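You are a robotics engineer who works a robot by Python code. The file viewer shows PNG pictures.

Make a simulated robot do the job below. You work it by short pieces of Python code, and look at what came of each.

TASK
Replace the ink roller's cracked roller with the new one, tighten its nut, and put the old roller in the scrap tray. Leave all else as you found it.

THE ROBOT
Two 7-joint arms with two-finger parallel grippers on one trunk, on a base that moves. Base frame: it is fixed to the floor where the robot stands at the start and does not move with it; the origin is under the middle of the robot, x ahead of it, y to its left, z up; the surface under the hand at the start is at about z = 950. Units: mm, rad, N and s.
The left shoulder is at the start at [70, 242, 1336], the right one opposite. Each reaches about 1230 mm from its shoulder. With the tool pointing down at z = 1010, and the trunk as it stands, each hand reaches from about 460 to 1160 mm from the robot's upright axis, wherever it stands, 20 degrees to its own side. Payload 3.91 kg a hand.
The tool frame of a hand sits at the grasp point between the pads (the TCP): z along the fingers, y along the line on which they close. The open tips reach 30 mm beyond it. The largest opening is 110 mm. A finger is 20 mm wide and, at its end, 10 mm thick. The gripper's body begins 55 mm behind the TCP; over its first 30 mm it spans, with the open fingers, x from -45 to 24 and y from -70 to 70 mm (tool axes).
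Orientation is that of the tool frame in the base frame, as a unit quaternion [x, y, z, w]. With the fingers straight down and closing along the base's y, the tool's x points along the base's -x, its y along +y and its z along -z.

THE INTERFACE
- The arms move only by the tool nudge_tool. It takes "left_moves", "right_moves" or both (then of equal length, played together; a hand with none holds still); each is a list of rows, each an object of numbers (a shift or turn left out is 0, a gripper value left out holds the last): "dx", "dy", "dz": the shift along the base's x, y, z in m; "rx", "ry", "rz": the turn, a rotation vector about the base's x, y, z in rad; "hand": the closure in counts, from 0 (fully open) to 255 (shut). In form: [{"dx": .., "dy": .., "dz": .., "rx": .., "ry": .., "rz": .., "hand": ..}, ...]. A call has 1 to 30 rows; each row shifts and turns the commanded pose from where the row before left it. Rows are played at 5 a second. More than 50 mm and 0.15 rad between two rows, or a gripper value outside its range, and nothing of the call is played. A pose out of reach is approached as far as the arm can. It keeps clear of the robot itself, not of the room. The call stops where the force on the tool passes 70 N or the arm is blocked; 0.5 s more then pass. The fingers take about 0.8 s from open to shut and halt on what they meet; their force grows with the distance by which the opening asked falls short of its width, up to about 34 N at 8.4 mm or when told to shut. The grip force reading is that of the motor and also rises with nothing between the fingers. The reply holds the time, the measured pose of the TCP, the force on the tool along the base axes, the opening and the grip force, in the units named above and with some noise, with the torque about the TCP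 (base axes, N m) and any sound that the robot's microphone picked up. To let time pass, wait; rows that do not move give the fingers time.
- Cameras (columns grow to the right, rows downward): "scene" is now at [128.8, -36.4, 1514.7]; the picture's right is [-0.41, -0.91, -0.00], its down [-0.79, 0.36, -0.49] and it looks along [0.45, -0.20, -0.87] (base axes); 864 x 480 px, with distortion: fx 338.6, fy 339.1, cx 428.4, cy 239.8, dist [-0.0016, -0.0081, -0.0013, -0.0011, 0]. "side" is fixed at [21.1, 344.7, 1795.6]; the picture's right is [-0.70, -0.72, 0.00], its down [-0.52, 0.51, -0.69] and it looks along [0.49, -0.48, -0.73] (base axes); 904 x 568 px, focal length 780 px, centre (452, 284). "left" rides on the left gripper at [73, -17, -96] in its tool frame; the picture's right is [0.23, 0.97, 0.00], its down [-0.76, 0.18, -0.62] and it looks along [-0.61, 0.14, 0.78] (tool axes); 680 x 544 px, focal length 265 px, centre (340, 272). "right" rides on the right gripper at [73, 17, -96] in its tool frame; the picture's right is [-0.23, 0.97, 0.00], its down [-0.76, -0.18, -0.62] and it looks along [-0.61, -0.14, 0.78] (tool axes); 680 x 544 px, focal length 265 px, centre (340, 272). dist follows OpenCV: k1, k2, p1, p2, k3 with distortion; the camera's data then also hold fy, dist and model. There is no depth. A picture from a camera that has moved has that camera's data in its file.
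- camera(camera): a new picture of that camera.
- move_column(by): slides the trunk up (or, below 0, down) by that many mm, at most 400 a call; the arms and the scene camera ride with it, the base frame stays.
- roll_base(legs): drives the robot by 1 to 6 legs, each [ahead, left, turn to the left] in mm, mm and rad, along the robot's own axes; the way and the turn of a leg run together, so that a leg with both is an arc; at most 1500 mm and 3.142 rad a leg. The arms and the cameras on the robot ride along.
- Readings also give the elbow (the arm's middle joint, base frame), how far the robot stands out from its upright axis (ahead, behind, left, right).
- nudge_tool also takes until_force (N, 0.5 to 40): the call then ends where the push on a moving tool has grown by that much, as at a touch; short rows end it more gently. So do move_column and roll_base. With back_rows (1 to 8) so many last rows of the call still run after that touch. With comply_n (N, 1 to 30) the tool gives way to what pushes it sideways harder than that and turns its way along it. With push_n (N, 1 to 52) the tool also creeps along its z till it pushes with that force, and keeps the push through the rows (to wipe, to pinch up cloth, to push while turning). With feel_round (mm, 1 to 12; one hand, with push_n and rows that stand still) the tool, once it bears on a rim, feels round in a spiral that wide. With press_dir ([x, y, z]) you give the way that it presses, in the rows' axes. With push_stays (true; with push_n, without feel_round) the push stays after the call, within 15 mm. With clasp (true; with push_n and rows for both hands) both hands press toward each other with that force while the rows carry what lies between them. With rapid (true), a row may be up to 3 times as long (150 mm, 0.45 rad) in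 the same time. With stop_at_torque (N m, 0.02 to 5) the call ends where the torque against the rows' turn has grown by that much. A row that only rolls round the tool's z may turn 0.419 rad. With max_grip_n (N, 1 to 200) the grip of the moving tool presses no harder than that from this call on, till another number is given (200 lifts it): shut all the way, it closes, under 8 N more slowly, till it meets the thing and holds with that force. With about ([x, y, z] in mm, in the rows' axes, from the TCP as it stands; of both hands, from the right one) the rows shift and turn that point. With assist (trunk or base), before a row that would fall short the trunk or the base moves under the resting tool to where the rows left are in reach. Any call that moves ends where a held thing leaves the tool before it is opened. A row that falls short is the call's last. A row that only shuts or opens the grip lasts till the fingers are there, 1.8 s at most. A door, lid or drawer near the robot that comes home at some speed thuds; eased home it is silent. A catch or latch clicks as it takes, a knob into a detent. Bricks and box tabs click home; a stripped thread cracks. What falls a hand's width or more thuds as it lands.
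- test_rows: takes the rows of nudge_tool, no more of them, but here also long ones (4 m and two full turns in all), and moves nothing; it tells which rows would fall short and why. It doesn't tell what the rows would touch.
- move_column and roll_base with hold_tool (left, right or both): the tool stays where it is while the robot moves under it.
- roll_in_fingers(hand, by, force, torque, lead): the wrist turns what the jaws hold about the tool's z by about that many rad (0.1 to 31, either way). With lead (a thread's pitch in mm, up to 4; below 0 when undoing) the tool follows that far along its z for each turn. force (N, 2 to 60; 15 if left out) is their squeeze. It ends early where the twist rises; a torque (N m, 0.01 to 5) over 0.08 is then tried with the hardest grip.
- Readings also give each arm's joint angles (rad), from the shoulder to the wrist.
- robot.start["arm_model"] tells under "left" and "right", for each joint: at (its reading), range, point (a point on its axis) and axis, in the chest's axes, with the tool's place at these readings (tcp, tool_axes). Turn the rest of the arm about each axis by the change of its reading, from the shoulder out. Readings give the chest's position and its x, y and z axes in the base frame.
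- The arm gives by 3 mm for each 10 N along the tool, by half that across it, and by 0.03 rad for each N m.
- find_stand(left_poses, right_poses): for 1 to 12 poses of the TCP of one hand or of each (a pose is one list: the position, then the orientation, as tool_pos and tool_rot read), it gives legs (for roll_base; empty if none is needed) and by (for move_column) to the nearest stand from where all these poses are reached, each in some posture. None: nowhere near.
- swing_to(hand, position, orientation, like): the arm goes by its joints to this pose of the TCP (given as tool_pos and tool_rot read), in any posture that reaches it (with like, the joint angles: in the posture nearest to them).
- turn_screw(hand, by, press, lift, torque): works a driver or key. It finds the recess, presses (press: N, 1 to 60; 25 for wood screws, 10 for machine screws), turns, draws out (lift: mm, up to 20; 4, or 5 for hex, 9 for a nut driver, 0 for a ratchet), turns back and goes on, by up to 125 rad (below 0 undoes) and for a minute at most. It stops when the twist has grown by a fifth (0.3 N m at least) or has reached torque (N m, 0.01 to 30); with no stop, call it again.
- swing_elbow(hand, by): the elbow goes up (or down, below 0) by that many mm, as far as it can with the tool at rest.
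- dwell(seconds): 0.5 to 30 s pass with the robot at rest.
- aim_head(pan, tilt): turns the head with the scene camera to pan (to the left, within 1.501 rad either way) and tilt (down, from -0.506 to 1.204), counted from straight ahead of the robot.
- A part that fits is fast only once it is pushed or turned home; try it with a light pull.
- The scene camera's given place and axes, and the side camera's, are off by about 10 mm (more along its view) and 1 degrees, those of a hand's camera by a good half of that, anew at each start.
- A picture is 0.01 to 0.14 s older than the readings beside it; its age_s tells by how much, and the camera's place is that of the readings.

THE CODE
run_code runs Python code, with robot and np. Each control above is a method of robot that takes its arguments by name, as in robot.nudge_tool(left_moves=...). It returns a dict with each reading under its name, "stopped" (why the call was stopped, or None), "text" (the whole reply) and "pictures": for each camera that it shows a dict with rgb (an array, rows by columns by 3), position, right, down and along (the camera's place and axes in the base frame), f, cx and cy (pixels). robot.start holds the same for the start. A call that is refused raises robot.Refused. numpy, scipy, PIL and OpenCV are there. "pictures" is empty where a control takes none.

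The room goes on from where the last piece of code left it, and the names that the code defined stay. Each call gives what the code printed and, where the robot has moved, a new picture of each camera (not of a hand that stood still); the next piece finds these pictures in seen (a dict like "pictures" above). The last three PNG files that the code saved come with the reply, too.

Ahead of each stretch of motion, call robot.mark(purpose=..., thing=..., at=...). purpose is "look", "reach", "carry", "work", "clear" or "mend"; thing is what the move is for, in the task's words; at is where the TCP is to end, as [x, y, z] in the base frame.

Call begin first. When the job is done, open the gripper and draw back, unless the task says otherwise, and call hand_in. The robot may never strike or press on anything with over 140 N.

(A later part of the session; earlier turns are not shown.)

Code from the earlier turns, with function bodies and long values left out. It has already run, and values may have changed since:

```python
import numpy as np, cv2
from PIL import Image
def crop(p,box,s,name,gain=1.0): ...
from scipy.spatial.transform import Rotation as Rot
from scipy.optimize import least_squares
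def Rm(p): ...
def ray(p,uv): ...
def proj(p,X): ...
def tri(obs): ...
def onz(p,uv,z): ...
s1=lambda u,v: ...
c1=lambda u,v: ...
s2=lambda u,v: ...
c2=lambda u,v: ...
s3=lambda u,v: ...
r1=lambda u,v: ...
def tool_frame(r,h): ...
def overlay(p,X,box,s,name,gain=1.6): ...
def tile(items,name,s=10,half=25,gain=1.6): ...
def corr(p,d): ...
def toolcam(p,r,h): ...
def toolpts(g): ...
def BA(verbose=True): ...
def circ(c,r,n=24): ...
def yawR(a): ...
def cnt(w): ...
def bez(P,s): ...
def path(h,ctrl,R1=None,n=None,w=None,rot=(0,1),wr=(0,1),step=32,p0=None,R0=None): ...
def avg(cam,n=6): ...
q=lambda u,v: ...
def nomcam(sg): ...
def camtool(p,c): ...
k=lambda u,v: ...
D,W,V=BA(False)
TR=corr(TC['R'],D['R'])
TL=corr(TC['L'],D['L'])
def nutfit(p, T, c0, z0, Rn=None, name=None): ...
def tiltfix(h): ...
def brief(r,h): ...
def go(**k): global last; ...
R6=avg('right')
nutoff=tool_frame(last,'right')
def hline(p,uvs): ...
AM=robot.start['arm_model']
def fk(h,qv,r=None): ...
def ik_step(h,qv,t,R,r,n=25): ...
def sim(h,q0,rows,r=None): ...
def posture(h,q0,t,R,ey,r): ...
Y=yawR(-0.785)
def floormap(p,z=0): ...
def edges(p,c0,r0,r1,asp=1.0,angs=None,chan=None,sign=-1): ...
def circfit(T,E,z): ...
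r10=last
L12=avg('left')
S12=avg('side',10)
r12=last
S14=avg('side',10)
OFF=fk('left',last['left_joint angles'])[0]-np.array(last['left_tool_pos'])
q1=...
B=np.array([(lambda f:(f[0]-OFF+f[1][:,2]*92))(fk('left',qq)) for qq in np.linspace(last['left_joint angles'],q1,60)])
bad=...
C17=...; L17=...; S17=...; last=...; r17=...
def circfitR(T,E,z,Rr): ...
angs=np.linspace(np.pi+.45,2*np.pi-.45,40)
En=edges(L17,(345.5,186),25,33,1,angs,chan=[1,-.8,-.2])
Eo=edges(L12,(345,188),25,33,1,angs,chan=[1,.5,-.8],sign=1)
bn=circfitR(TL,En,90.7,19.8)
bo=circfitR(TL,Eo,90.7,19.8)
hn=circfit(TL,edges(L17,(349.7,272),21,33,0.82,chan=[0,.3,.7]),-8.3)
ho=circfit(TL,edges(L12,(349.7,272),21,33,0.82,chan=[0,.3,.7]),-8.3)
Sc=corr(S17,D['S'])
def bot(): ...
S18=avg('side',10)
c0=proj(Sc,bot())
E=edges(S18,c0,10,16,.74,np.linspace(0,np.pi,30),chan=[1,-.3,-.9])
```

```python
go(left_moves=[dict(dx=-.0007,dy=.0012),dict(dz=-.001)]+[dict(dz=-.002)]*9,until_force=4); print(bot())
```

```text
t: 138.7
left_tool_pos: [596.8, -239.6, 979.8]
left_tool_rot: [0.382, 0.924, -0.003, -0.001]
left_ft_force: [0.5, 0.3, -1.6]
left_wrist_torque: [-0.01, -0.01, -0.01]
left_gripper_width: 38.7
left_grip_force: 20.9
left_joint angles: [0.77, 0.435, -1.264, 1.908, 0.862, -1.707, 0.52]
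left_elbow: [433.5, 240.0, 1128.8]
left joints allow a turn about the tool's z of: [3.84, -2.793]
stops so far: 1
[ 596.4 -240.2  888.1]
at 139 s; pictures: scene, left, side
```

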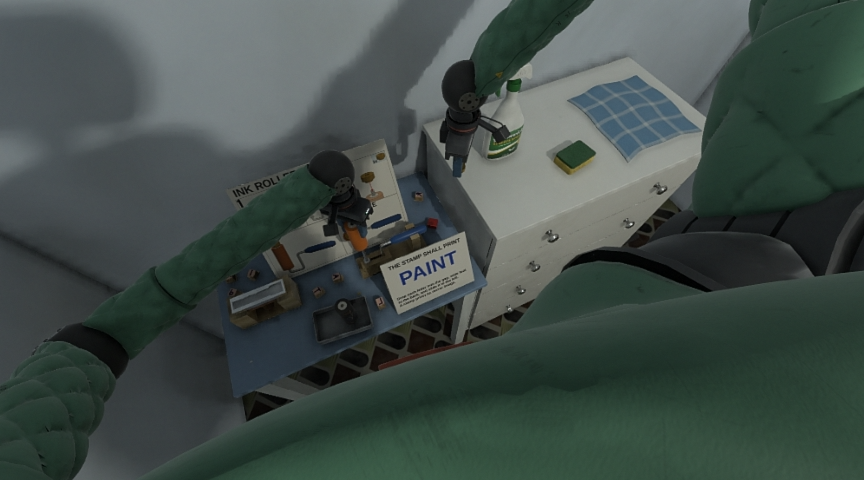

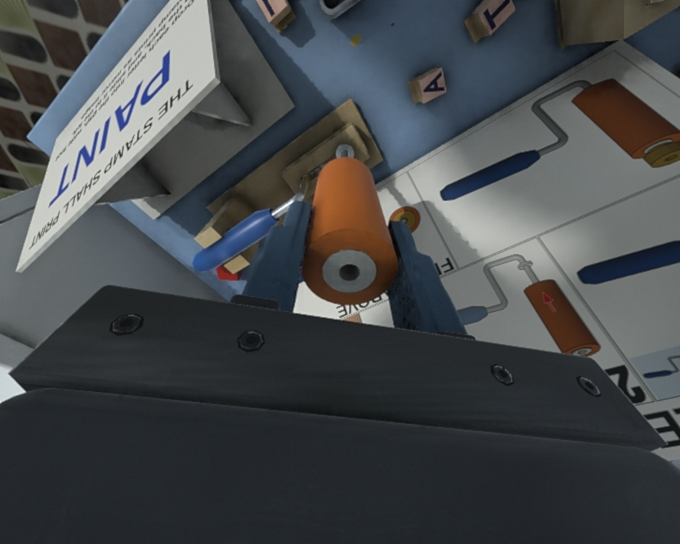

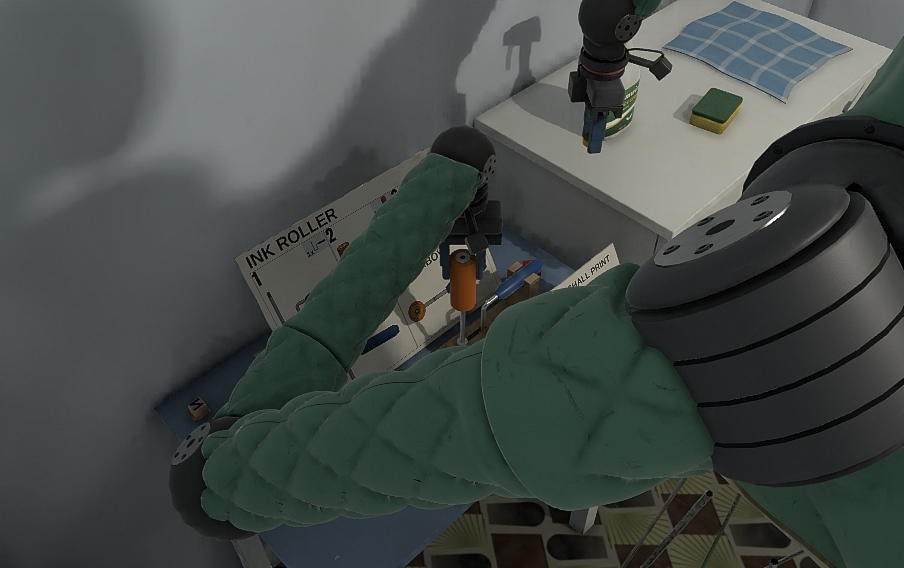

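```python
go(left_moves=[dict(dx=.002/18,dy=-.0008/18,dz=-.005)]*18+[dict(dz=-.002)]*8,until_force=5); print(bot())
L19=avg('left'); crop(L19,(260,150,440,350),5,'a.png',1.6)
```

```text
t: 144.0
left_tool_pos: [599.1, -239.0, 881.4]
left_tool_rot: [0.382, 0.924, -0.003, -0.001]
left_ft_force: [0.0, 0.6, -1.6]
left_wrist_torque: [0.0, 0.01, -0.01]
left_gripper_width: 38.7
left_grip_force: 20.5
left_joint angles: [0.705, 0.419, -1.318, 1.772, 0.778, -1.569, 0.461]
left_elbow: [408.1, 226.0, 1101.1]
left joints allow a turn about the tool's z of: [3.84, -3.316]
stops so far: 1
stopped in row 24 (left hand): the force on the tool changed by as much as was asked; the commanded pose now lies on the row's line, as far along as the tool got
[ 598.7 -239.6  789.7]
at 144 s; pictures: scene, left, side, a.png
```

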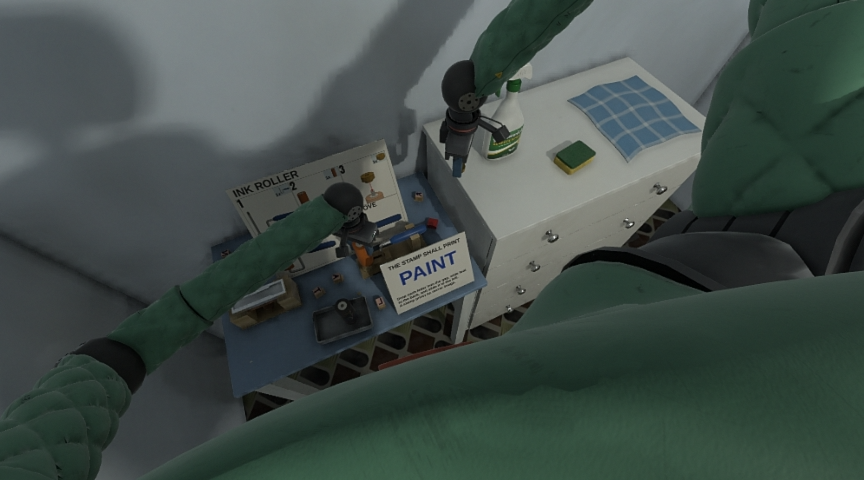

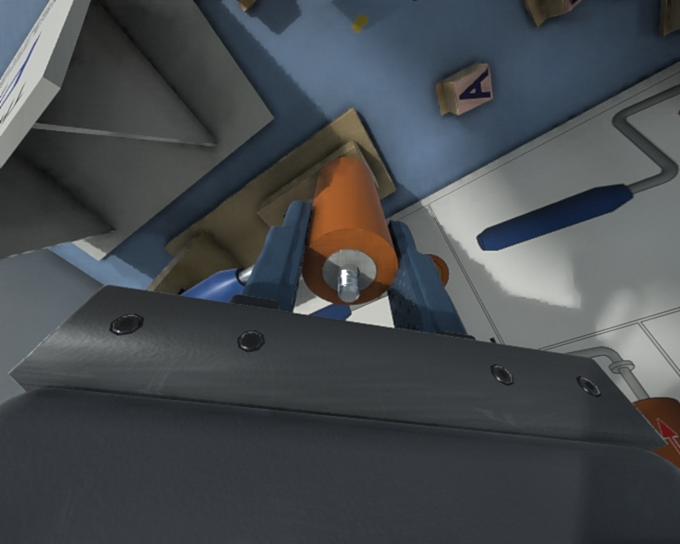

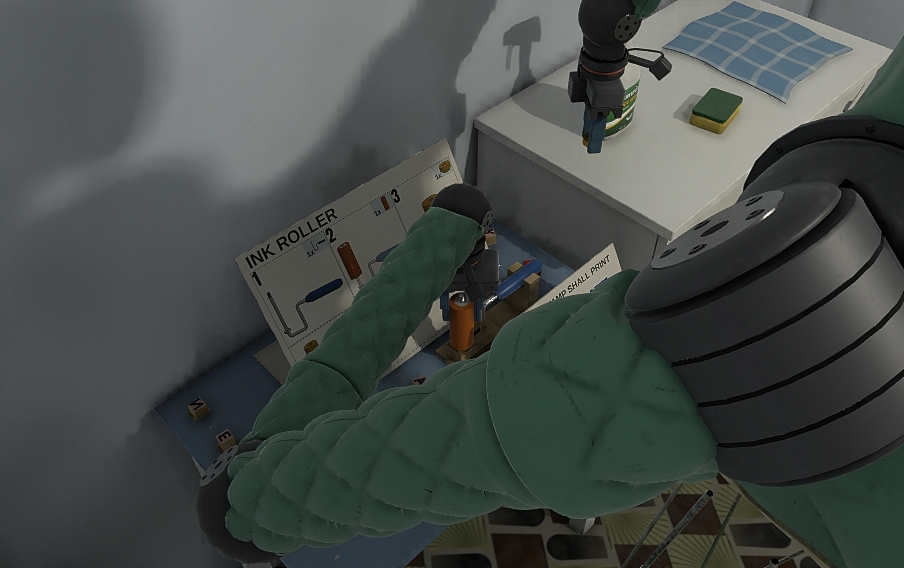

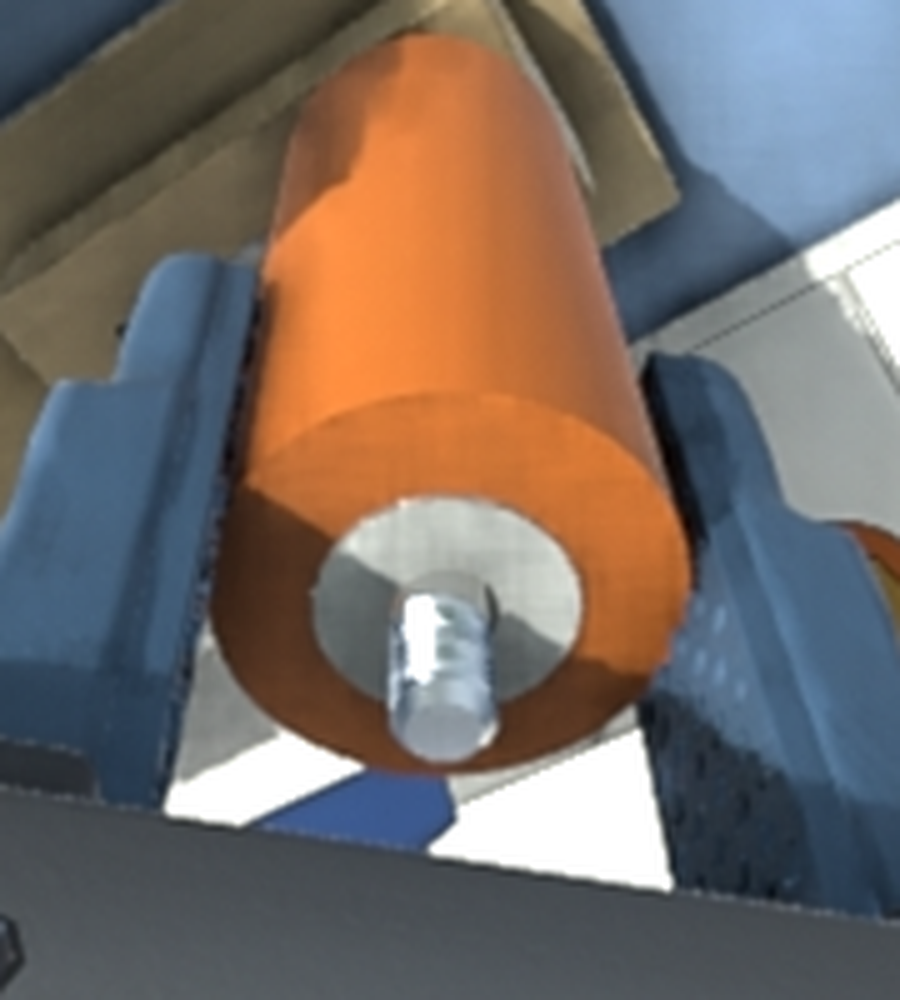

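```python
robot.mark(purpose='clear',thing='new roller',at=[560,20,960])
go(left_moves=[dict(hand=cnt(62)),dict(dz=.016),dict(dz=.034),dict(dz=.026,dy=.004)])
L20=avg('left'); r20=last; crop(L20,(270,110,410,290),6,'a.png',1.3)
OFF=fk('left',last['left_joint angles'])[0]-np.array(last['left_tool_pos'])
ql=posture('left',np.array(last['left_joint angles']),np.array([560,20,960])+OFF,Y.as_matrix(),325,last); print(ql.round(2))
print([(fk('left',qq)[0]-OFF).round(0).tolist() for qq in np.linspace(last['left_joint angles'],ql,7)])
print([(fk('left',qq)[2][3]).round(0).tolist() for qq in np.linspace(last['left_joint angles'],ql,7)])
OFR=fk('right',last['right_joint angles'])[0]-np.array(last['right_tool_pos']); print(OFR,last['right_joint angles'],last['right_tool_pos'])
def postj(h,q0,t,R,j,val):
    lim=np.array(AM[h]['range'])
    def f(qv):
        tt,RR,Ps,As=fk(h,qv); return np.r_[tt-t,300*Rot.from_matrix(R@RR.T).as_rotvec(),10*(qv[j]-val)]
    s=least_squares(f,np.clip(q0,lim[:,0]+.021,lim[:,1]-.021),bounds=(lim[:,0]+.02,lim[:,1]-.02)); return s.x,s.cost
YR=yawR(0.88)
for j2 in (2.5,2.4,2.3,2.2,2.1):
    qr,c=postj('right',np.array(last['right_joint angles']),np.array([598,-240,930])+OFR,YR.as_matrix(),1,j2); print(qr.round(2),round(c,3),fk('right',qr)[2][3].round(0))
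rows=path('right',[(598,-240,1084),(598,-240,950)]); o=sim('right',last['right_joint angles'],rows); print(o[-1][0].round(2),o[-1][2].round(0),robot.test_rows(right_moves=rows)['text'])
```

```text
t: 145.7
left_tool_pos: [599.7, -235.6, 958.1]
left_tool_rot: [0.382, 0.924, -0.003, -0.001]
left_ft_force: [0.8, -0.3, -0.2]
left_wrist_torque: [-0.01, 0.02, 0.0]
left_gripper_width: 62.1
left_grip_force: 0.0
left_joint angles: [0.75, 0.435, -1.267, 1.88, 0.841, -1.681, 0.497]
left_elbow: [422.3, 237.9, 1124.0]
left joints allow a turn about the tool's z of: [3.84, -2.967]
stops so far: 1
[ 0.15  0.58 -0.5   2.1   0.61 -1.88 -0.07]
[[600.0, -236.0, 958.0], [598.0, -210.0, 962.0], [596.0, -176.0, 964.0], [593.0, -135.0, 964.0], [586.0, -88.0, 962.0], [575.0, -36.0, 961.0], [560.0, 20.0, 960.0]]
[[425.0, 238.0, 1120.0], [387.0, 252.0, 1094.0], [347.0, 266.0, 1073.0], [306.0, 281.0, 1055.0], [263.0, 295.0, 1043.0], [219.0, 310.0, 1035.0], [175.0, 325.0, 1032.0]]
[-6.14468336  4.28784043  7.01667352] [-1.031, 2.374, 0.391, 2.176, -1.691, 0.719, -2.789] [586.6, -517.8, 1084.9]
[-1.13  2.55  0.52  2.21 -1.79  0.52 -2.48] 22070.319 [ 501. -729. 1650.]
[-1.13  2.55  0.52  2.21 -1.79  0.52 -2.48] 22071.276 [ 501. -729. 1650.]
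[-1.13  2.55  0.52  2.21 -1.79  0.52 -2.48] 22073.232 [ 501. -729. 1650.]
[-1.13  2.55  0.52  2.21 -1.79  0.52 -2.48] 22076.188 [ 501. -729. 1650.]
[-1.13  2.55  0.52  2.21 -1.79  0.52 -2.48] 22080.145 [ 501. -729. 1650.]
[-1.15  2.57  0.6   2.2  -1.73  0.76 -2.5 ] [ 510. -718. 1645.] right hand would fall short: row 5, 6, 7, 8, 9, 10, 11 (row 5: joint 1, 2 at its end (1 is at the shoulder); short by 33.0 mm and 0.0 rad; the last pose is in reach with the trunk moved by -300.0 mm; with assist the robot looks for a place from which the rows are in reach)
at 146 s; pictures: scene, left, side, a.png
```

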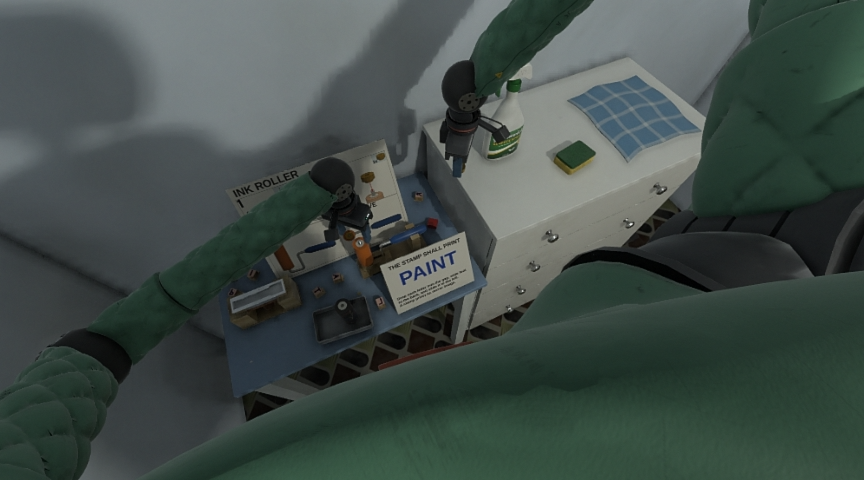

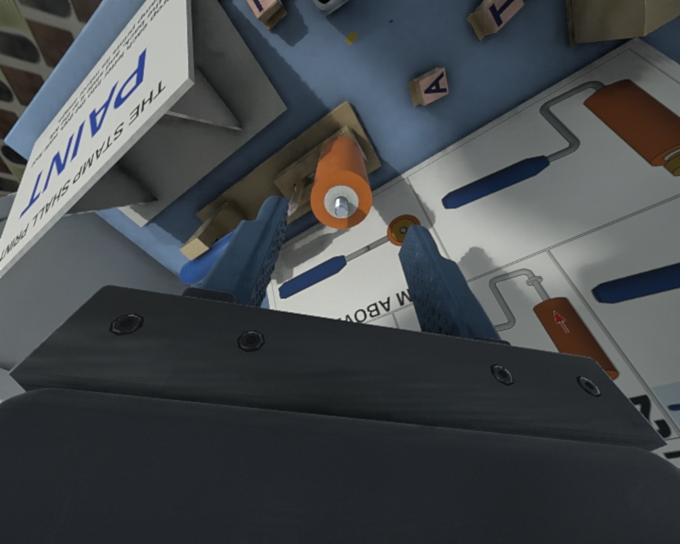

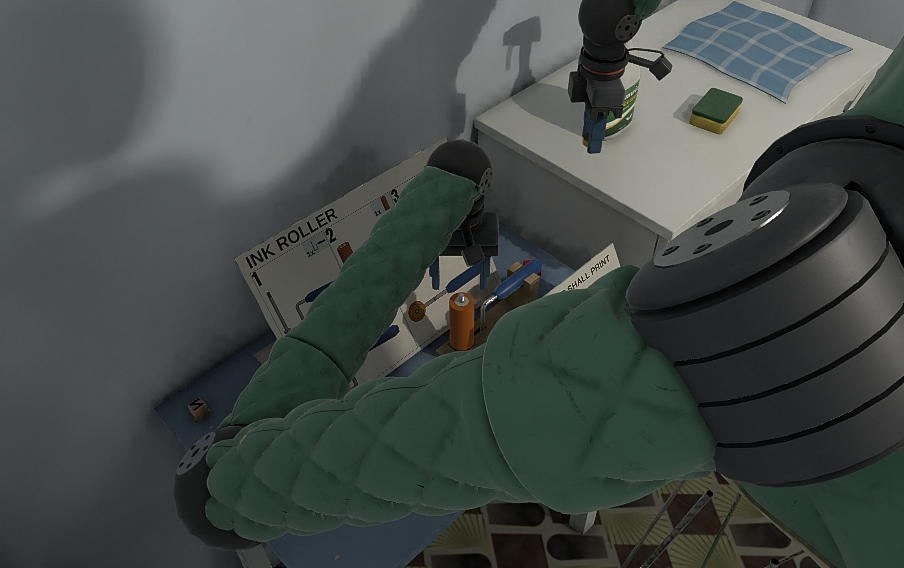

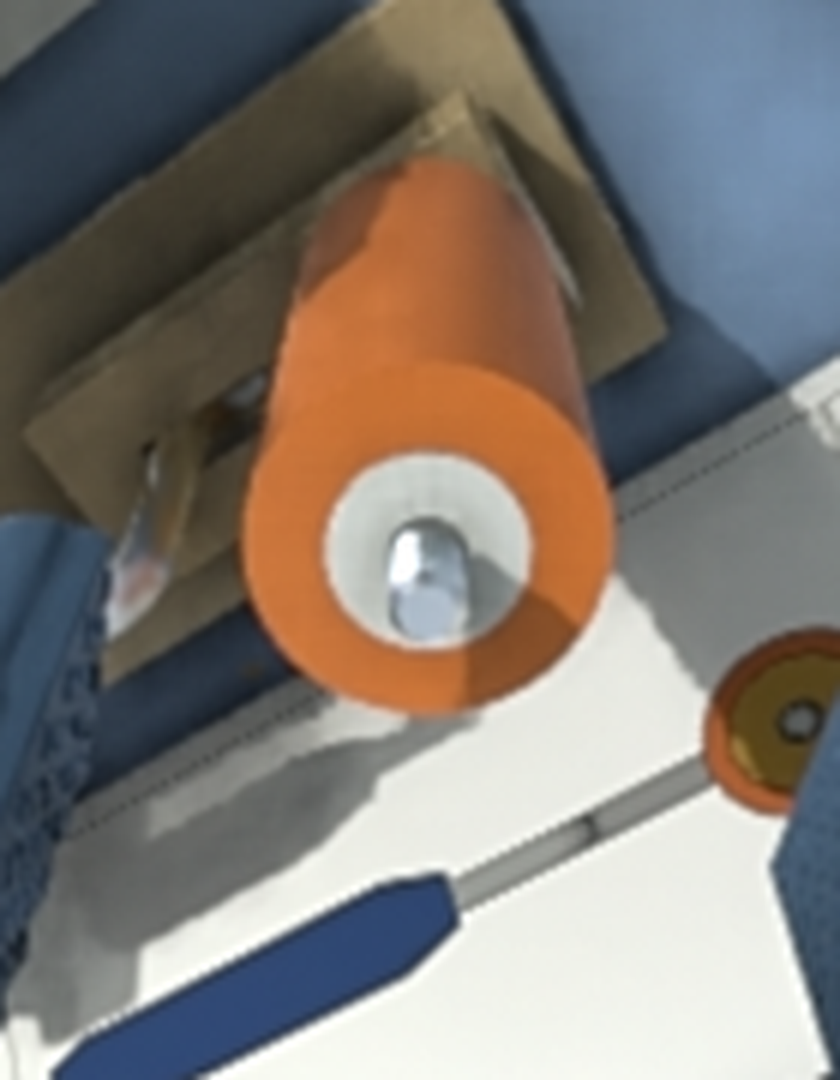

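```python
def moved(dx,dy,a,dz):
    r=dict(last); b=np.r_[last['robot x, y, heading'][:2],0]; Rz=Rot.from_rotvec([0,0,a]).as_matrix()
    r['chest position']=b+[dx,dy,dz]+Rz@(np.array(last['chest position'])-b); r['chest axes']=(Rz@np.array(last['chest axes']).T).T; return r
def bestm(r,z=922):
    lim=np.array(AM['right']['range'])
    def f(qv):
        tt,RR,Ps,As=fk('right',qv,r); return np.r_[tt-np.array([598,-240,z])-OFR,300*Rot.from_matrix(YR.as_matrix()@RR.T).as_rotvec(),30*((qv[0]-lim[0,0])-(lim[1,1]-qv[1]))]
    s=least_squares(f,last['right_joint angles']); return s.x
for dx,dy,a,dz in [(0,200,0,-150),(0,150,0,-200),(0,120,0,-250),(0,0,.35,0),(0,0,.45,0),(0,0,.55,0),(0,0,.35,-60),(0,0,.4,-60),(0,0,.45,-60),(0,0,.35,-150),(40,0,.4,-60),(60,0,.4,0),(60,-20,.45,0),(60,-20,.45,-60),(60,-40,.5,0)]:
    r=moved(dx,dy,a,dz); qv=bestm(r); fl=fk('left',last['left_joint angles'],r); fr=fk('right',last['right_joint angles'],r)
    print((dx,dy,a,dz),'margin',round(2.5656-qv[1],3),qv.round(2),'L hand',(fl[0]-OFF).round(0),'L elb',fl[2][3].round(0),'R hand',(fr[0]-OFR).round(0))
t,R=tool_frame(r20,'left'); z=t[2]-889.7
c=circfit(TL,edges(L20,(341.5,201.8),14,21,.95,chan=[0,.3,.7]),z); print(c,t+R@np.r_[c[0][:2],z], t+R@onz(TL,(270+427/6,110+612/6),z-13.7))
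print(last['stands out'])
```

```text
(0, 200, 0, -150) margin 0.039 [-1.11  2.53  0.48  2.15 -1.68  0.7  -2.65] L hand [600. -36. 808.] L elb [425. 438. 970.] R hand [ 587. -318.  935.]
(0, 150, 0, -200) margin 0.045 [-1.11  2.52  0.62  2.18 -1.61  0.82 -2.63] L hand [600. -86. 758.] L elb [425. 388. 920.] R hand [ 587. -368.  885.]
(0, 120, 0, -250) margin 0.061 [-1.09  2.5   0.74  2.2  -1.54  0.93 -2.63] L hand [ 600. -116.  708.] L elb [425. 358. 870.] R hand [ 587. -398.  835.]
(0, 0, 0.35, 0) margin -0.169 [-1.32  2.73  0.31  2.07 -2.1   0.46 -1.84] L hand [574. -30. 958.] L elb [ 248.  358. 1120.] R hand [ 658. -300. 1085.]
(0, 0, 0.45, 0) margin -0.136 [-1.29  2.7   0.2   2.11 -2.27  0.41 -1.63] L hand [554.  26. 958.] L elb [ 191.  380. 1120.] R hand [ 664. -234. 1085.]
(0, 0, 0.55, 0) margin -0.111 [-1.26  2.68  0.08  2.15 -2.5   0.37 -1.36] L hand [528.  80. 958.] L elb [ 132.  396. 1120.] R hand [ 664. -168. 1085.]
(0, 0, 0.35, -60) margin -0.079 [-1.23  2.64  0.36  2.15 -1.97  0.55 -1.99] L hand [574. -30. 898.] L elb [ 248.  358. 1060.] R hand [ 658. -300. 1025.]
(0, 0, 0.4, -60) margin -0.055 [-1.21  2.62  0.31  2.17 -2.03  0.52 -1.92] L hand [565.  -2. 898.] L elb [ 220.  369. 1060.] R hand [ 662. -267. 1025.]
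(0, 0, 0.45, -60) margin -0.032 [-1.18  2.6   0.25  2.19 -2.09  0.49 -1.85] L hand [554.  26. 898.] L elb [ 191.  380. 1060.] R hand [ 664. -234. 1025.]
(0, 0, 0.35, -150) margin 0.054 [-1.1   2.51  0.45  2.25 -1.8   0.7  -2.17] L hand [574. -30. 808.] L elb [248. 358. 970.] R hand [ 658. -300.  935.]
(40, 0, 0.4, -60) margin -0.071 [-1.22  2.64  0.31  2.24 -2.16  0.56 -1.76] L hand [605.  -2. 898.] L elb [ 260.  369. 1060.] R hand [ 702. -267. 1025.]
(60, 0, 0.4, 0) margin -0.18 [-1.33  2.75  0.26  2.19 -2.38  0.51 -1.5 ] L hand [625.  -2. 958.] L elb [ 280.  369. 1120.] R hand [ 722. -267. 1085.]
(60, -20, 0.45, 0) margin -0.177 [-1.33  2.74  0.25  2.19 -2.4   0.51 -1.43] L hand [614.   6. 958.] L elb [ 251.  360. 1120.] R hand [ 724. -254. 1085.]
(60, -20, 0.45, -60) margin -0.078 [-1.23  2.64  0.3   2.28 -2.24  0.57 -1.63] L hand [614.   6. 898.] L elb [ 251.  360. 1060.] R hand [ 724. -254. 1025.]
(60, -40, 0.5, 0) margin -0.174 [-1.33  2.74  0.23  2.2  -2.42  0.5  -1.37] L hand [602.  13. 958.] L elb [ 221.  348. 1120.] R hand [ 725. -241. 1085.]
(array([-2.74, -2.46, 10.97]), 0.04) [ 599.61974933 -239.60369039  889.71810749] [ 599.76152884 -239.67949085  903.41815687]
[657.0, 270.0, 520.0, 710.0]
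at 146 s; pictures: none, as the robot has not moved
```

```python
r=moved(-64,0,.44,-135)
rows=path('left',[(610,-240,1050),(680,-275,1090)],n=6); o=sim('left',last['left_joint angles'],rows); qv=o[-1][0]
fl=fk('left',qv,r); print(qv.round(2),(fl[0]-OFF).round(0),fl[2][3].round(0),(fk('right',last['right_joint angles'],r)[0]-OFR).round(0))
t=robot.test_rows(left_moves=rows)['text']; print(t)
if t.startswith('every') and fl[2][3][1]<375:
    robot.mark(purpose='clear',thing='new roller',at=[680,-275,1090])
    go(left_moves=rows)
    print([fk('left',last['left_joint angles'],moved(-64*s,0,.44*s,0))[2][3].round(0) for s in (0,.5,1)])
```

```text
[ 0.92  0.33 -1.17  1.8   0.99 -1.83  0.48] [582.  19. 955.] [ 221.  359. 1041.] [ 600. -241.  950.]
every row is in reach
t: 147.5
left_tool_pos: [680.3, -275.1, 1089.1]
left_tool_rot: [0.382, 0.924, -0.002, -0.002]
left_ft_force: [0.2, 0.1, -0.1]
left_wrist_torque: [-0.02, 0.01, -0.02]
left_gripper_width: 62.1
left_grip_force: 0.1
left_joint angles: [0.967, 0.347, -1.23, 1.803, 1.033, -1.782, 0.511]
left_elbow: [504.8, 193.9, 1198.2]
left joints allow a turn about the tool's z of: [3.665, -2.618]
stops so far: 1
[array([ 509.,  193., 1198.]), array([ 378.,  295., 1198.]), array([ 228.,  372., 1198.])]
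at 148 s; pictures: scene, left, side
```

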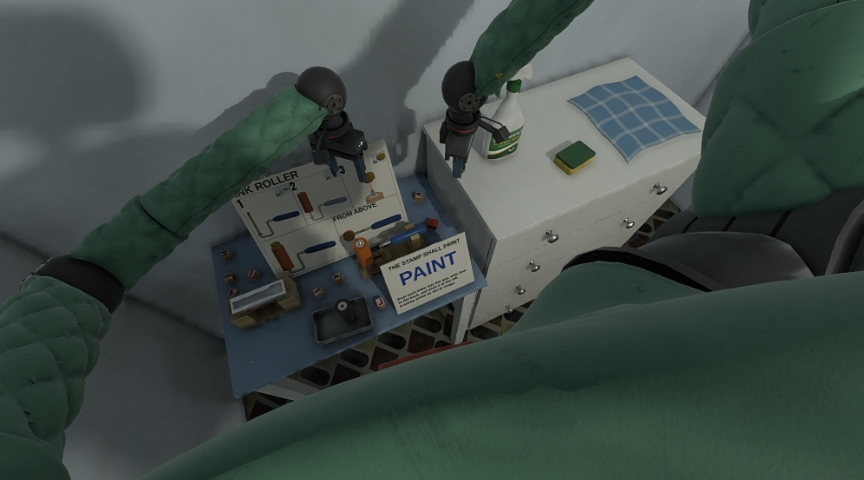

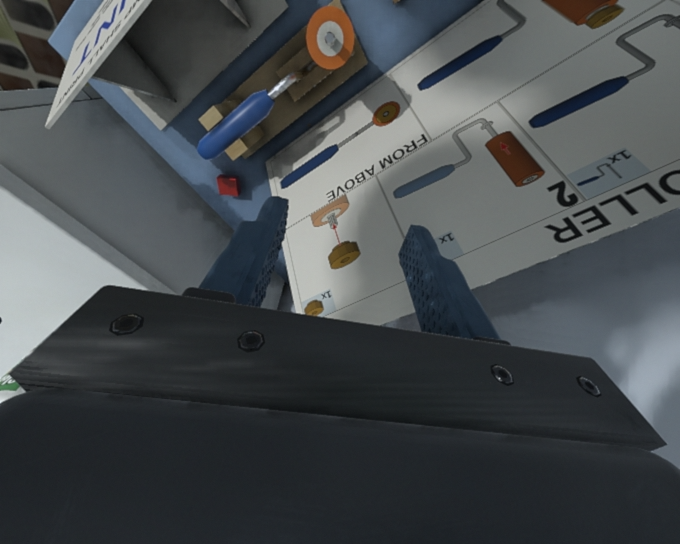

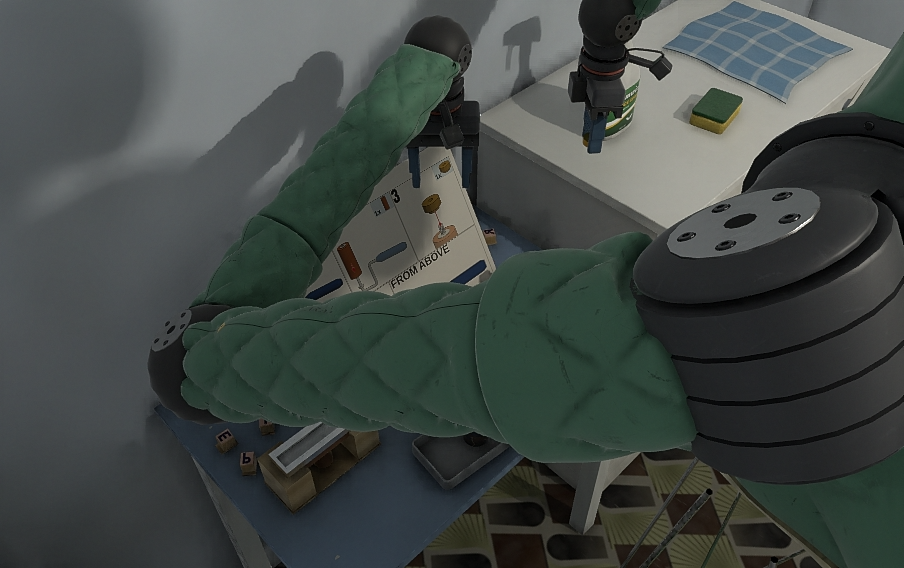

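```python
robot.mark(purpose='carry',thing='nut',at=[599.7,-239.7,930])
last=robot.roll_base(legs=[[-63,12,0.44]]); print(last['text'])
if not last['stopped'] and 'leant' not in last['text']:
    last=robot.move_column(by=-130); print(last['text'])
    R21=avg('right'); S21=avg('side',10); r21=last
    crop(R21,(270,170,410,310),7,'a.png',2.0)
    crop(S21,(425,245,505,335),11,'b.png',1.8)
```

```text
t: 149.8
left_tool_pos: [582.8, 22.3, 1090.6]
left_tool_rot: [0.17, 0.985, -0.002, -0.002]
left_ft_force: [0.2, 0.6, -0.1]
left_wrist_torque: [0.01, 0.03, -0.02]
left_gripper_width: 62.1
left_grip_force: 0.1
left_joint angles: [0.965, 0.349, -1.23, 1.805, 1.031, -1.78, 0.511]
left_elbow: [223.8, 369.1, 1196.7]
right_tool_pos: [602.4, -236.5, 1087.0]
right_tool_rot: [-0.614, 0.789, 0.0, 0.0]
right_ft_force: [-0.8, 0.2, -1.9]
right_wrist_torque: [-0.05, 0.03, 0.02]
right_gripper_width: 28.9
right_grip_force: 32.1
right_joint angles: [-1.031, 2.375, 0.391, 2.178, -1.696, 0.719, -2.784]
right_elbow: [586.5, -566.1, 1658.7]
trunk travel left (down, up): [-930.0, 10.0]
robot x, y, heading: [-59.4, -203.4, 0.449]
stands out: [736.0, 270.0, 475.0, 709.0]
chest position: [-49.8, -199.7, 1484.0]
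chest axes: [[0.9034, 0.4287, -0.0093], [-0.4287, 0.9034, 0.0019], [0.0092, 0.0022, 1.0]]
head pan, tilt: [-0.424, 1.045]
stops so far: 1
t: 151.9
left_tool_pos: [582.0, 20.4, 960.6]
left_tool_rot: [0.171, 0.985, -0.001, -0.002]
left_ft_force: [0.5, -0.2, -0.6]
left_wrist_torque: [-0.02, -0.01, 0.04]
left_gripper_width: 62.1
left_grip_force: 0.1
left_joint angles: [0.967, 0.347, -1.229, 1.803, 1.031, -1.78, 0.51]
left_elbow: [226.5, 372.5, 1071.9]
right_tool_pos: [601.7, -238.0, 956.9]
right_tool_rot: [-0.613, 0.79, 0.0, 0.0]
right_ft_force: [-0.3, 0.7, -0.5]
right_wrist_torque: [-0.01, -0.02, 0.01]
right_gripper_width: 28.9
right_grip_force: 32.4
right_joint angles: [-1.031, 2.375, 0.391, 2.176, -1.693, 0.719, -2.787]
right_elbow: [587.6, -567.8, 1531.9]
trunk travel left (down, up): [-800.0, 140.0]
robot x, y, heading: [-59.3, -203.5, 0.449]
stands out: [736.0, 270.0, 474.0, 710.0]
chest position: [-49.9, -200.7, 1355.1]
chest axes: [[0.9036, 0.4283, -0.0092], [-0.4283, 0.9036, 0.0024], [0.0094, 0.0018, 1.0]]
head pan, tilt: [-0.424, 1.045]
stops so far: 1
at 152 s; pictures: scene, right, left, side, a.png, b.png
```

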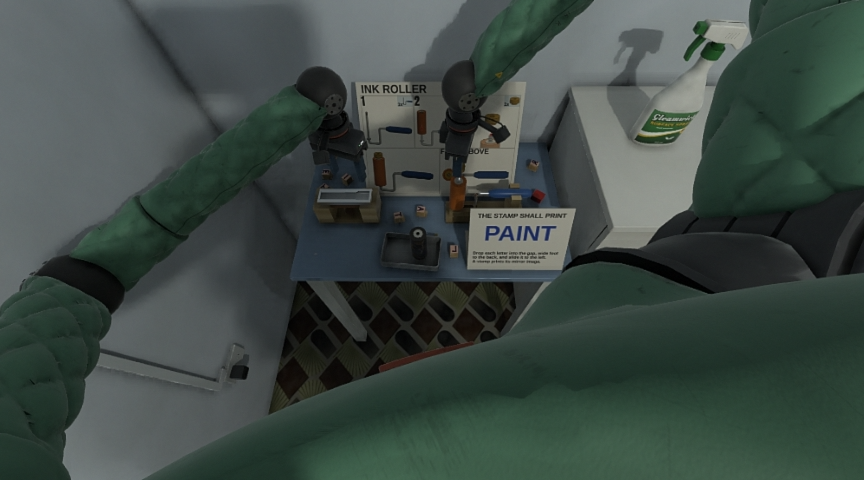

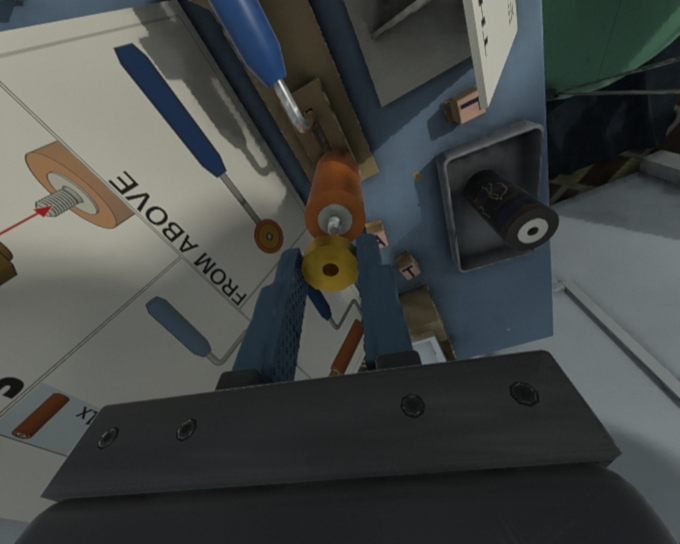

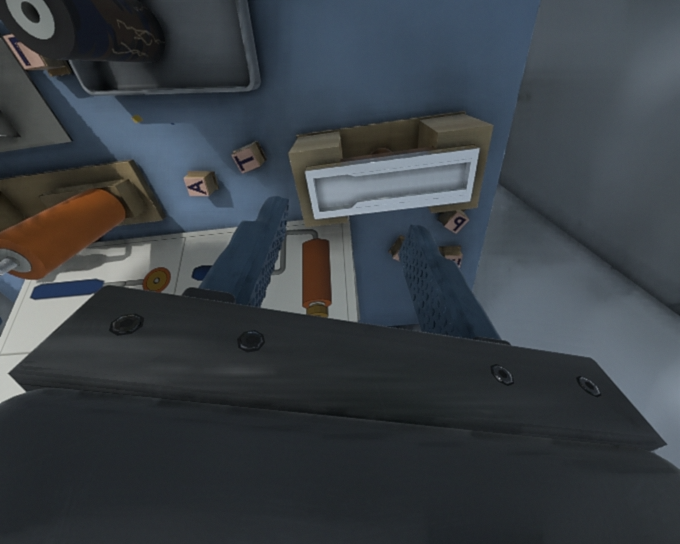

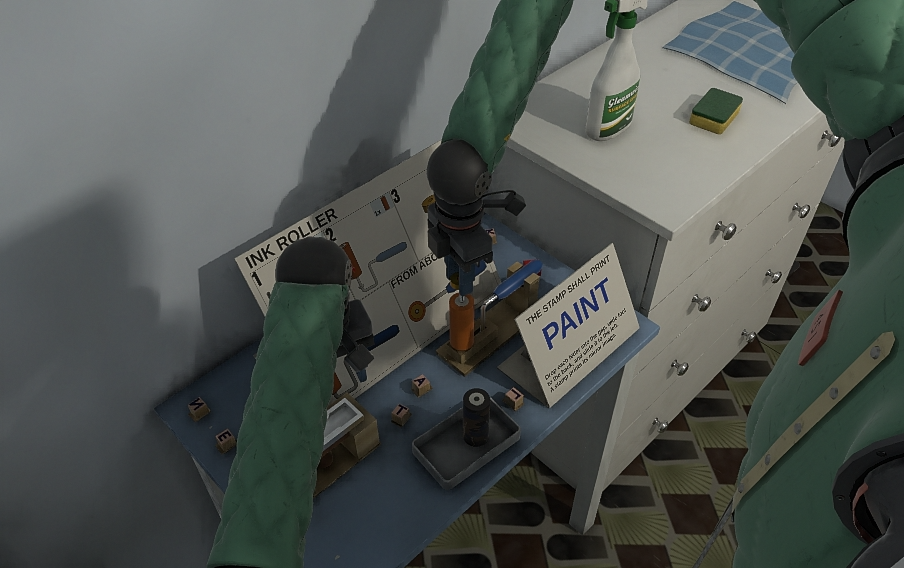

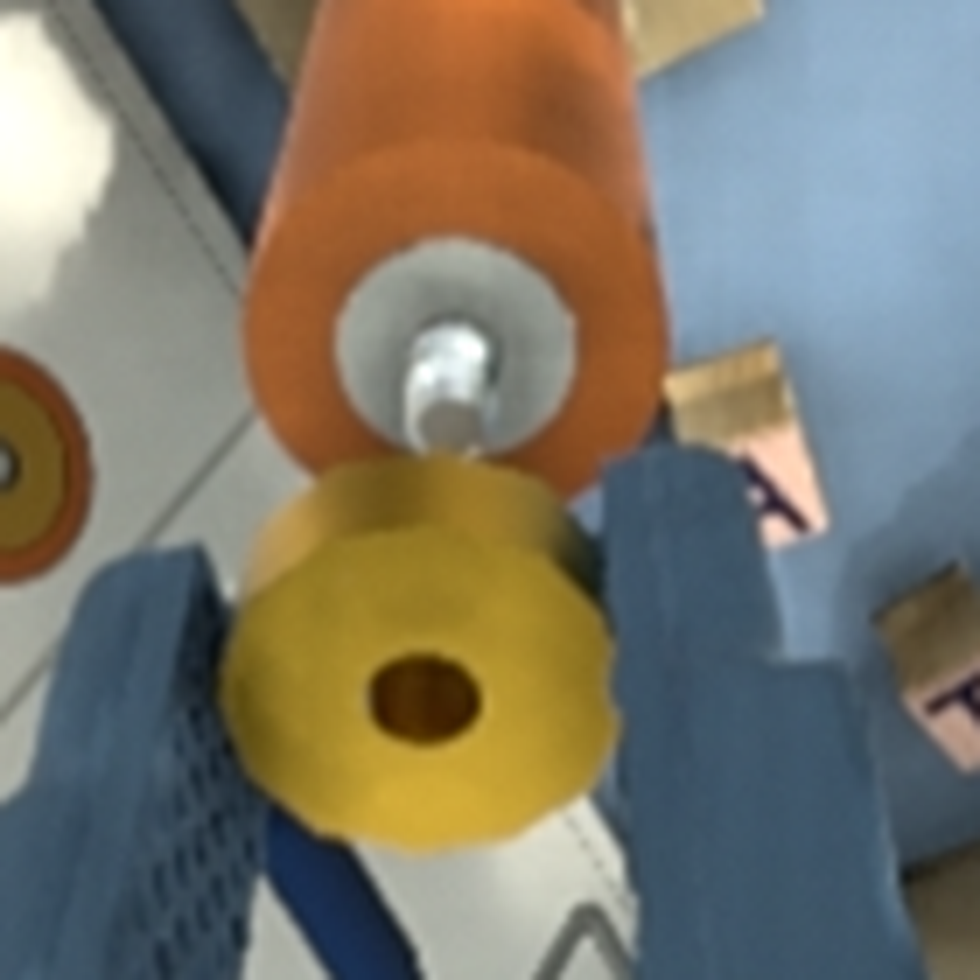

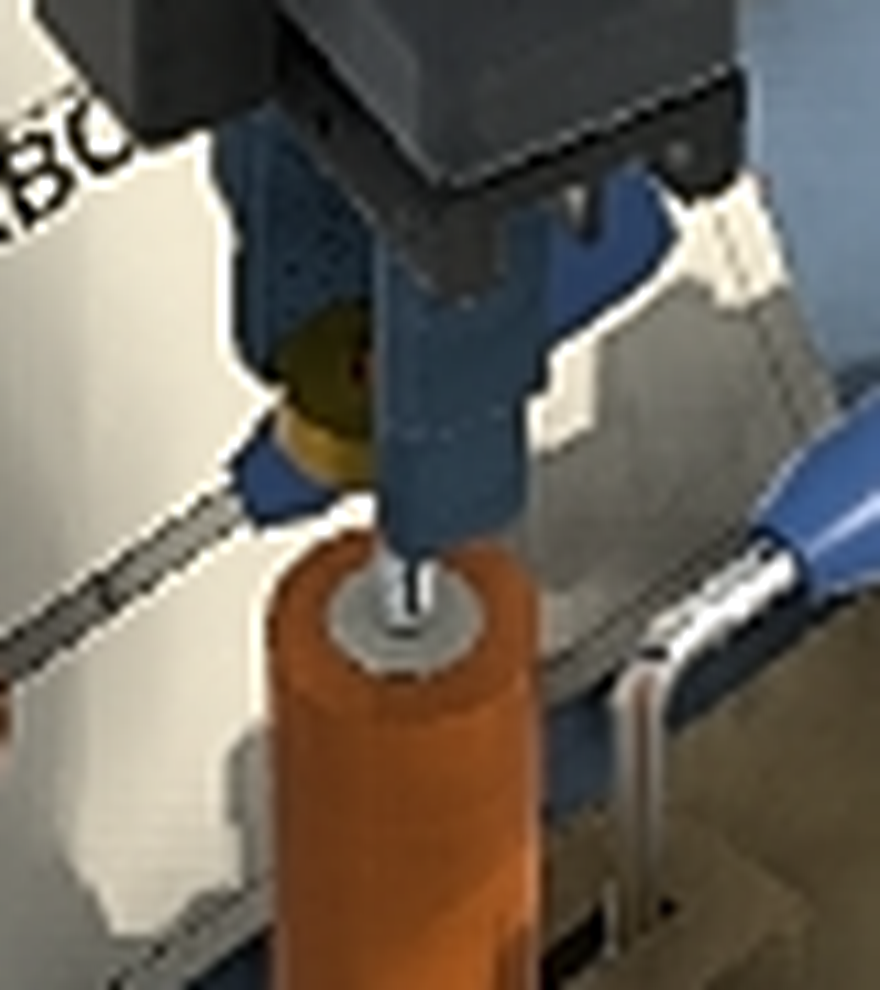

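```python
t,R=tool_frame(last,'right'); z=t[2]-889.7
c=circfit(TR,edges(R21,(335.2,219.5),13,21,.93,np.linspace(np.pi-.6,2*np.pi+.6,50),chan=[-1,.5,.8]),z); print('hub',c,t+R@np.r_[c[0][:2],z])
tip=onz(TR,(333.9,231),z-13.7); print('tip',tip,t+R@tip)
E=edges(R21,(330.7,269.9),5,11,.8,sign=1)
for zz in (17,18,19): print(zz,circfit(TR,E,zz))
# the same at the moment it came off
t6,R6_=nutoff; z6=t6[2]-889.7
c6=circfit(TR,edges(R6,(333.6,240),13,23,.9,np.linspace(np.pi+.1,2*np.pi,40)),z6); print('off hub',c6,z6,t6+R6_@np.r_[c6[0][:2],z6])
print('side hub',circfit(Sc,edges(S21,(461.9,301.2),4,10,.75,np.linspace(-.8,np.pi+.8,40),chan=[-1,.5,.8]),889.7))
```

```text
hub (array([ 2.4 ,  1.91, 11.06]), 0.04) [ 599.25377374 -239.8504262   889.7       ]
tip [ 2.5  1.4 53.5] [ 599.72295751 -240.07395829  903.4       ]
17 (array([0.99, 0.17, 4.03]), 0.04)
18 (array([ 0.26, -0.05,  4.07]), 0.04)
19 (array([-0.47, -0.27,  4.11]), 0.05)
off hub (array([ 0.72,  0.95, 10.82]), 0.05) 44.59999999999991 [ 596.62364618 -240.78684119  889.70272529]
side hub (array([ 598.32, -239.67,   11.11]), 0.09)
at 152 s; pictures: none, as the robot has not moved
```

```python
go(right_moves=[dict(dx=-.0013,dy=-.0012,dz=-.008),dict(dx=-.0007,dy=-.0007,dz=-.006),dict(dz=-.002),dict(dz=0.)])
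R22=avg('right'); t,R=tool_frame(last,'right'); z=t[2]-889.7
c0=proj(TR,[0,0,z]); c=circfit(TR,edges(R22,c0,14,24,.9,np.linspace(np.pi-.1,2*np.pi+.1,50),chan=[-1,.5,.8]),z); print('hub',c,t+R@np.r_[c[0][:2],z])
crop(R22,(270,170,410,310),7,'a.png',2.0)
```

```text
t: 152.7
right_tool_pos: [600.2, -239.2, 940.6]
right_tool_rot: [-0.614, 0.789, 0.0, 0.0]
right_ft_force: [0.6, 0.0, 0.2]
right_wrist_torque: [0.01, 0.0, 0.01]
right_gripper_width: 28.9
right_grip_force: 32.7
right_joint angles: [-1.061, 2.381, 0.387, 2.168, -1.726, 0.703, -2.763]
right_elbow: [592.7, -560.0, 1520.9]
right joints allow a turn about the tool's z of: [5.76, -0.175]
stops so far: 1
hub (array([ 0.29,  0.87, 11.01]), 0.05) [ 599.28541997 -239.26740449  889.7       ]
at 153 s; pictures: scene, right, side, a.png
```

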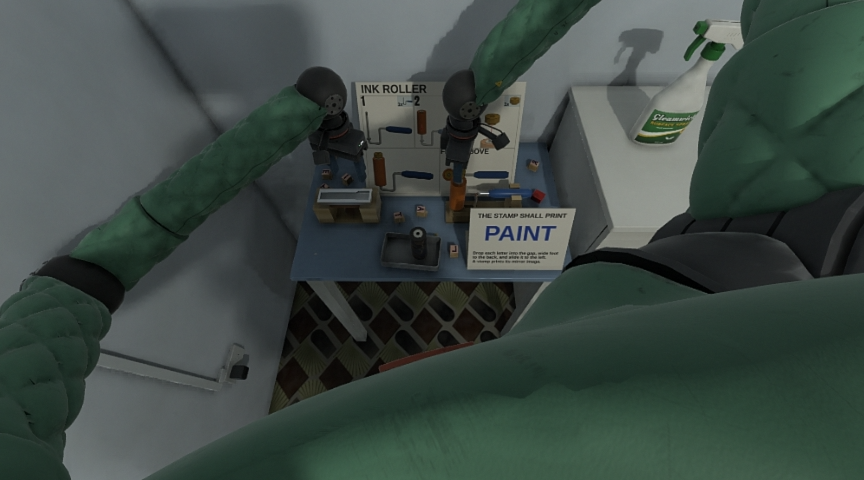

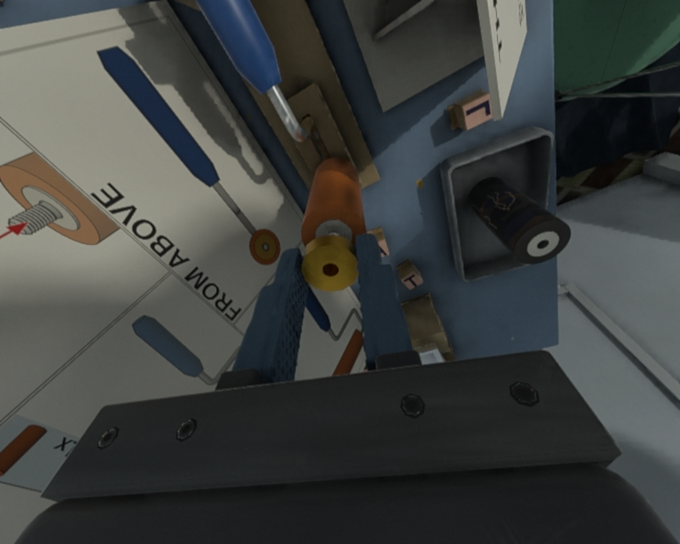

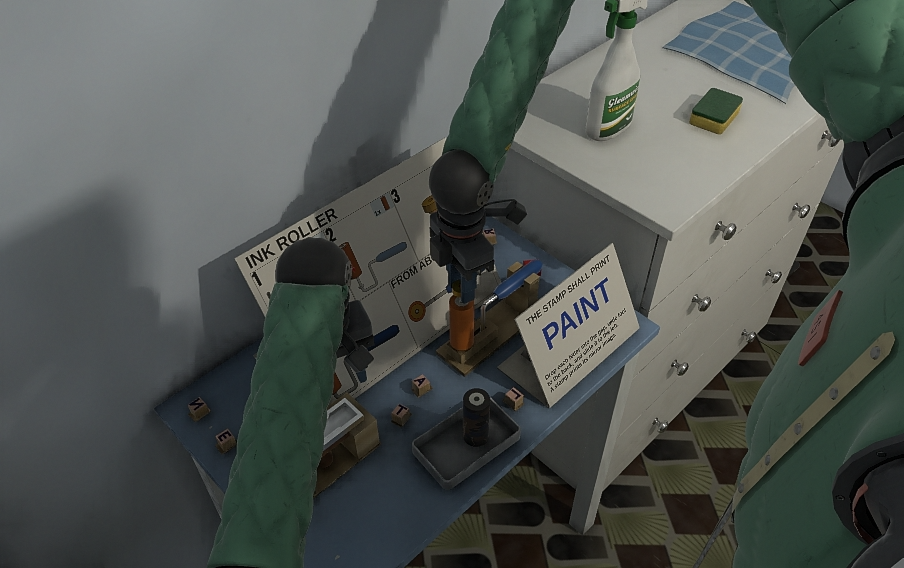

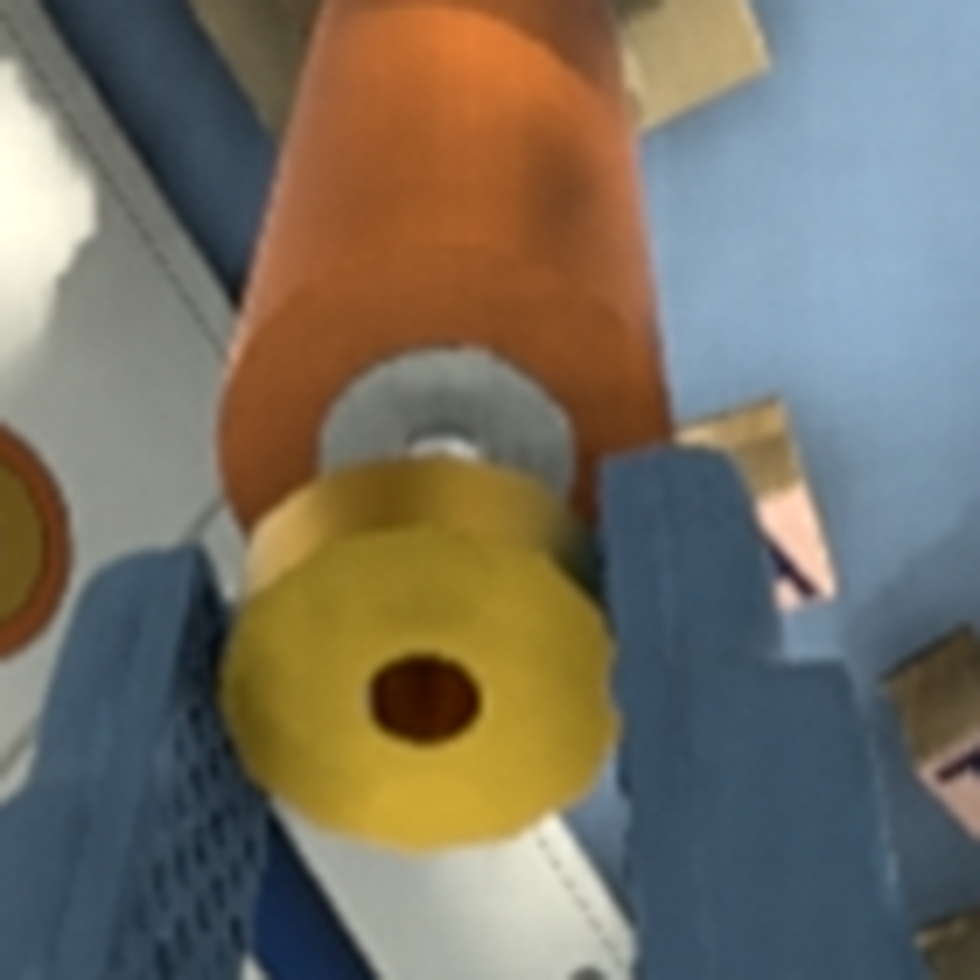

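```python
go(right_moves=[dict(dx=-.0004,dy=-.0001,dz=-.001)]+[dict(dz=-.0012)]*12,until_force=3)
R23=avg('right'); crop(R23,(270,170,410,310),7,'a.png',2.0)
```

```text
t: 155.4
right_tool_pos: [600.7, -239.6, 928.7]
right_tool_rot: [-0.613, 0.79, 0.001, 0.0]
right_ft_force: [-0.7, -0.4, -0.9]
right_wrist_torque: [0.02, 0.03, 0.0]
right_gripper_width: 28.9
right_grip_force: 31.8
right_joint angles: [-1.084, 2.388, 0.389, 2.157, -1.744, 0.693, -2.751]
right_elbow: [595.5, -558.9, 1514.1]
right joints allow a turn about the tool's z of: [5.76, -0.175]
stops so far: 1
stopped in row 11 (right hand): the force on the tool changed by as much as was asked; the commanded pose now lies on the row's line, as far along as the tool got
at 155 s; pictures: scene, right, side, a.png
```

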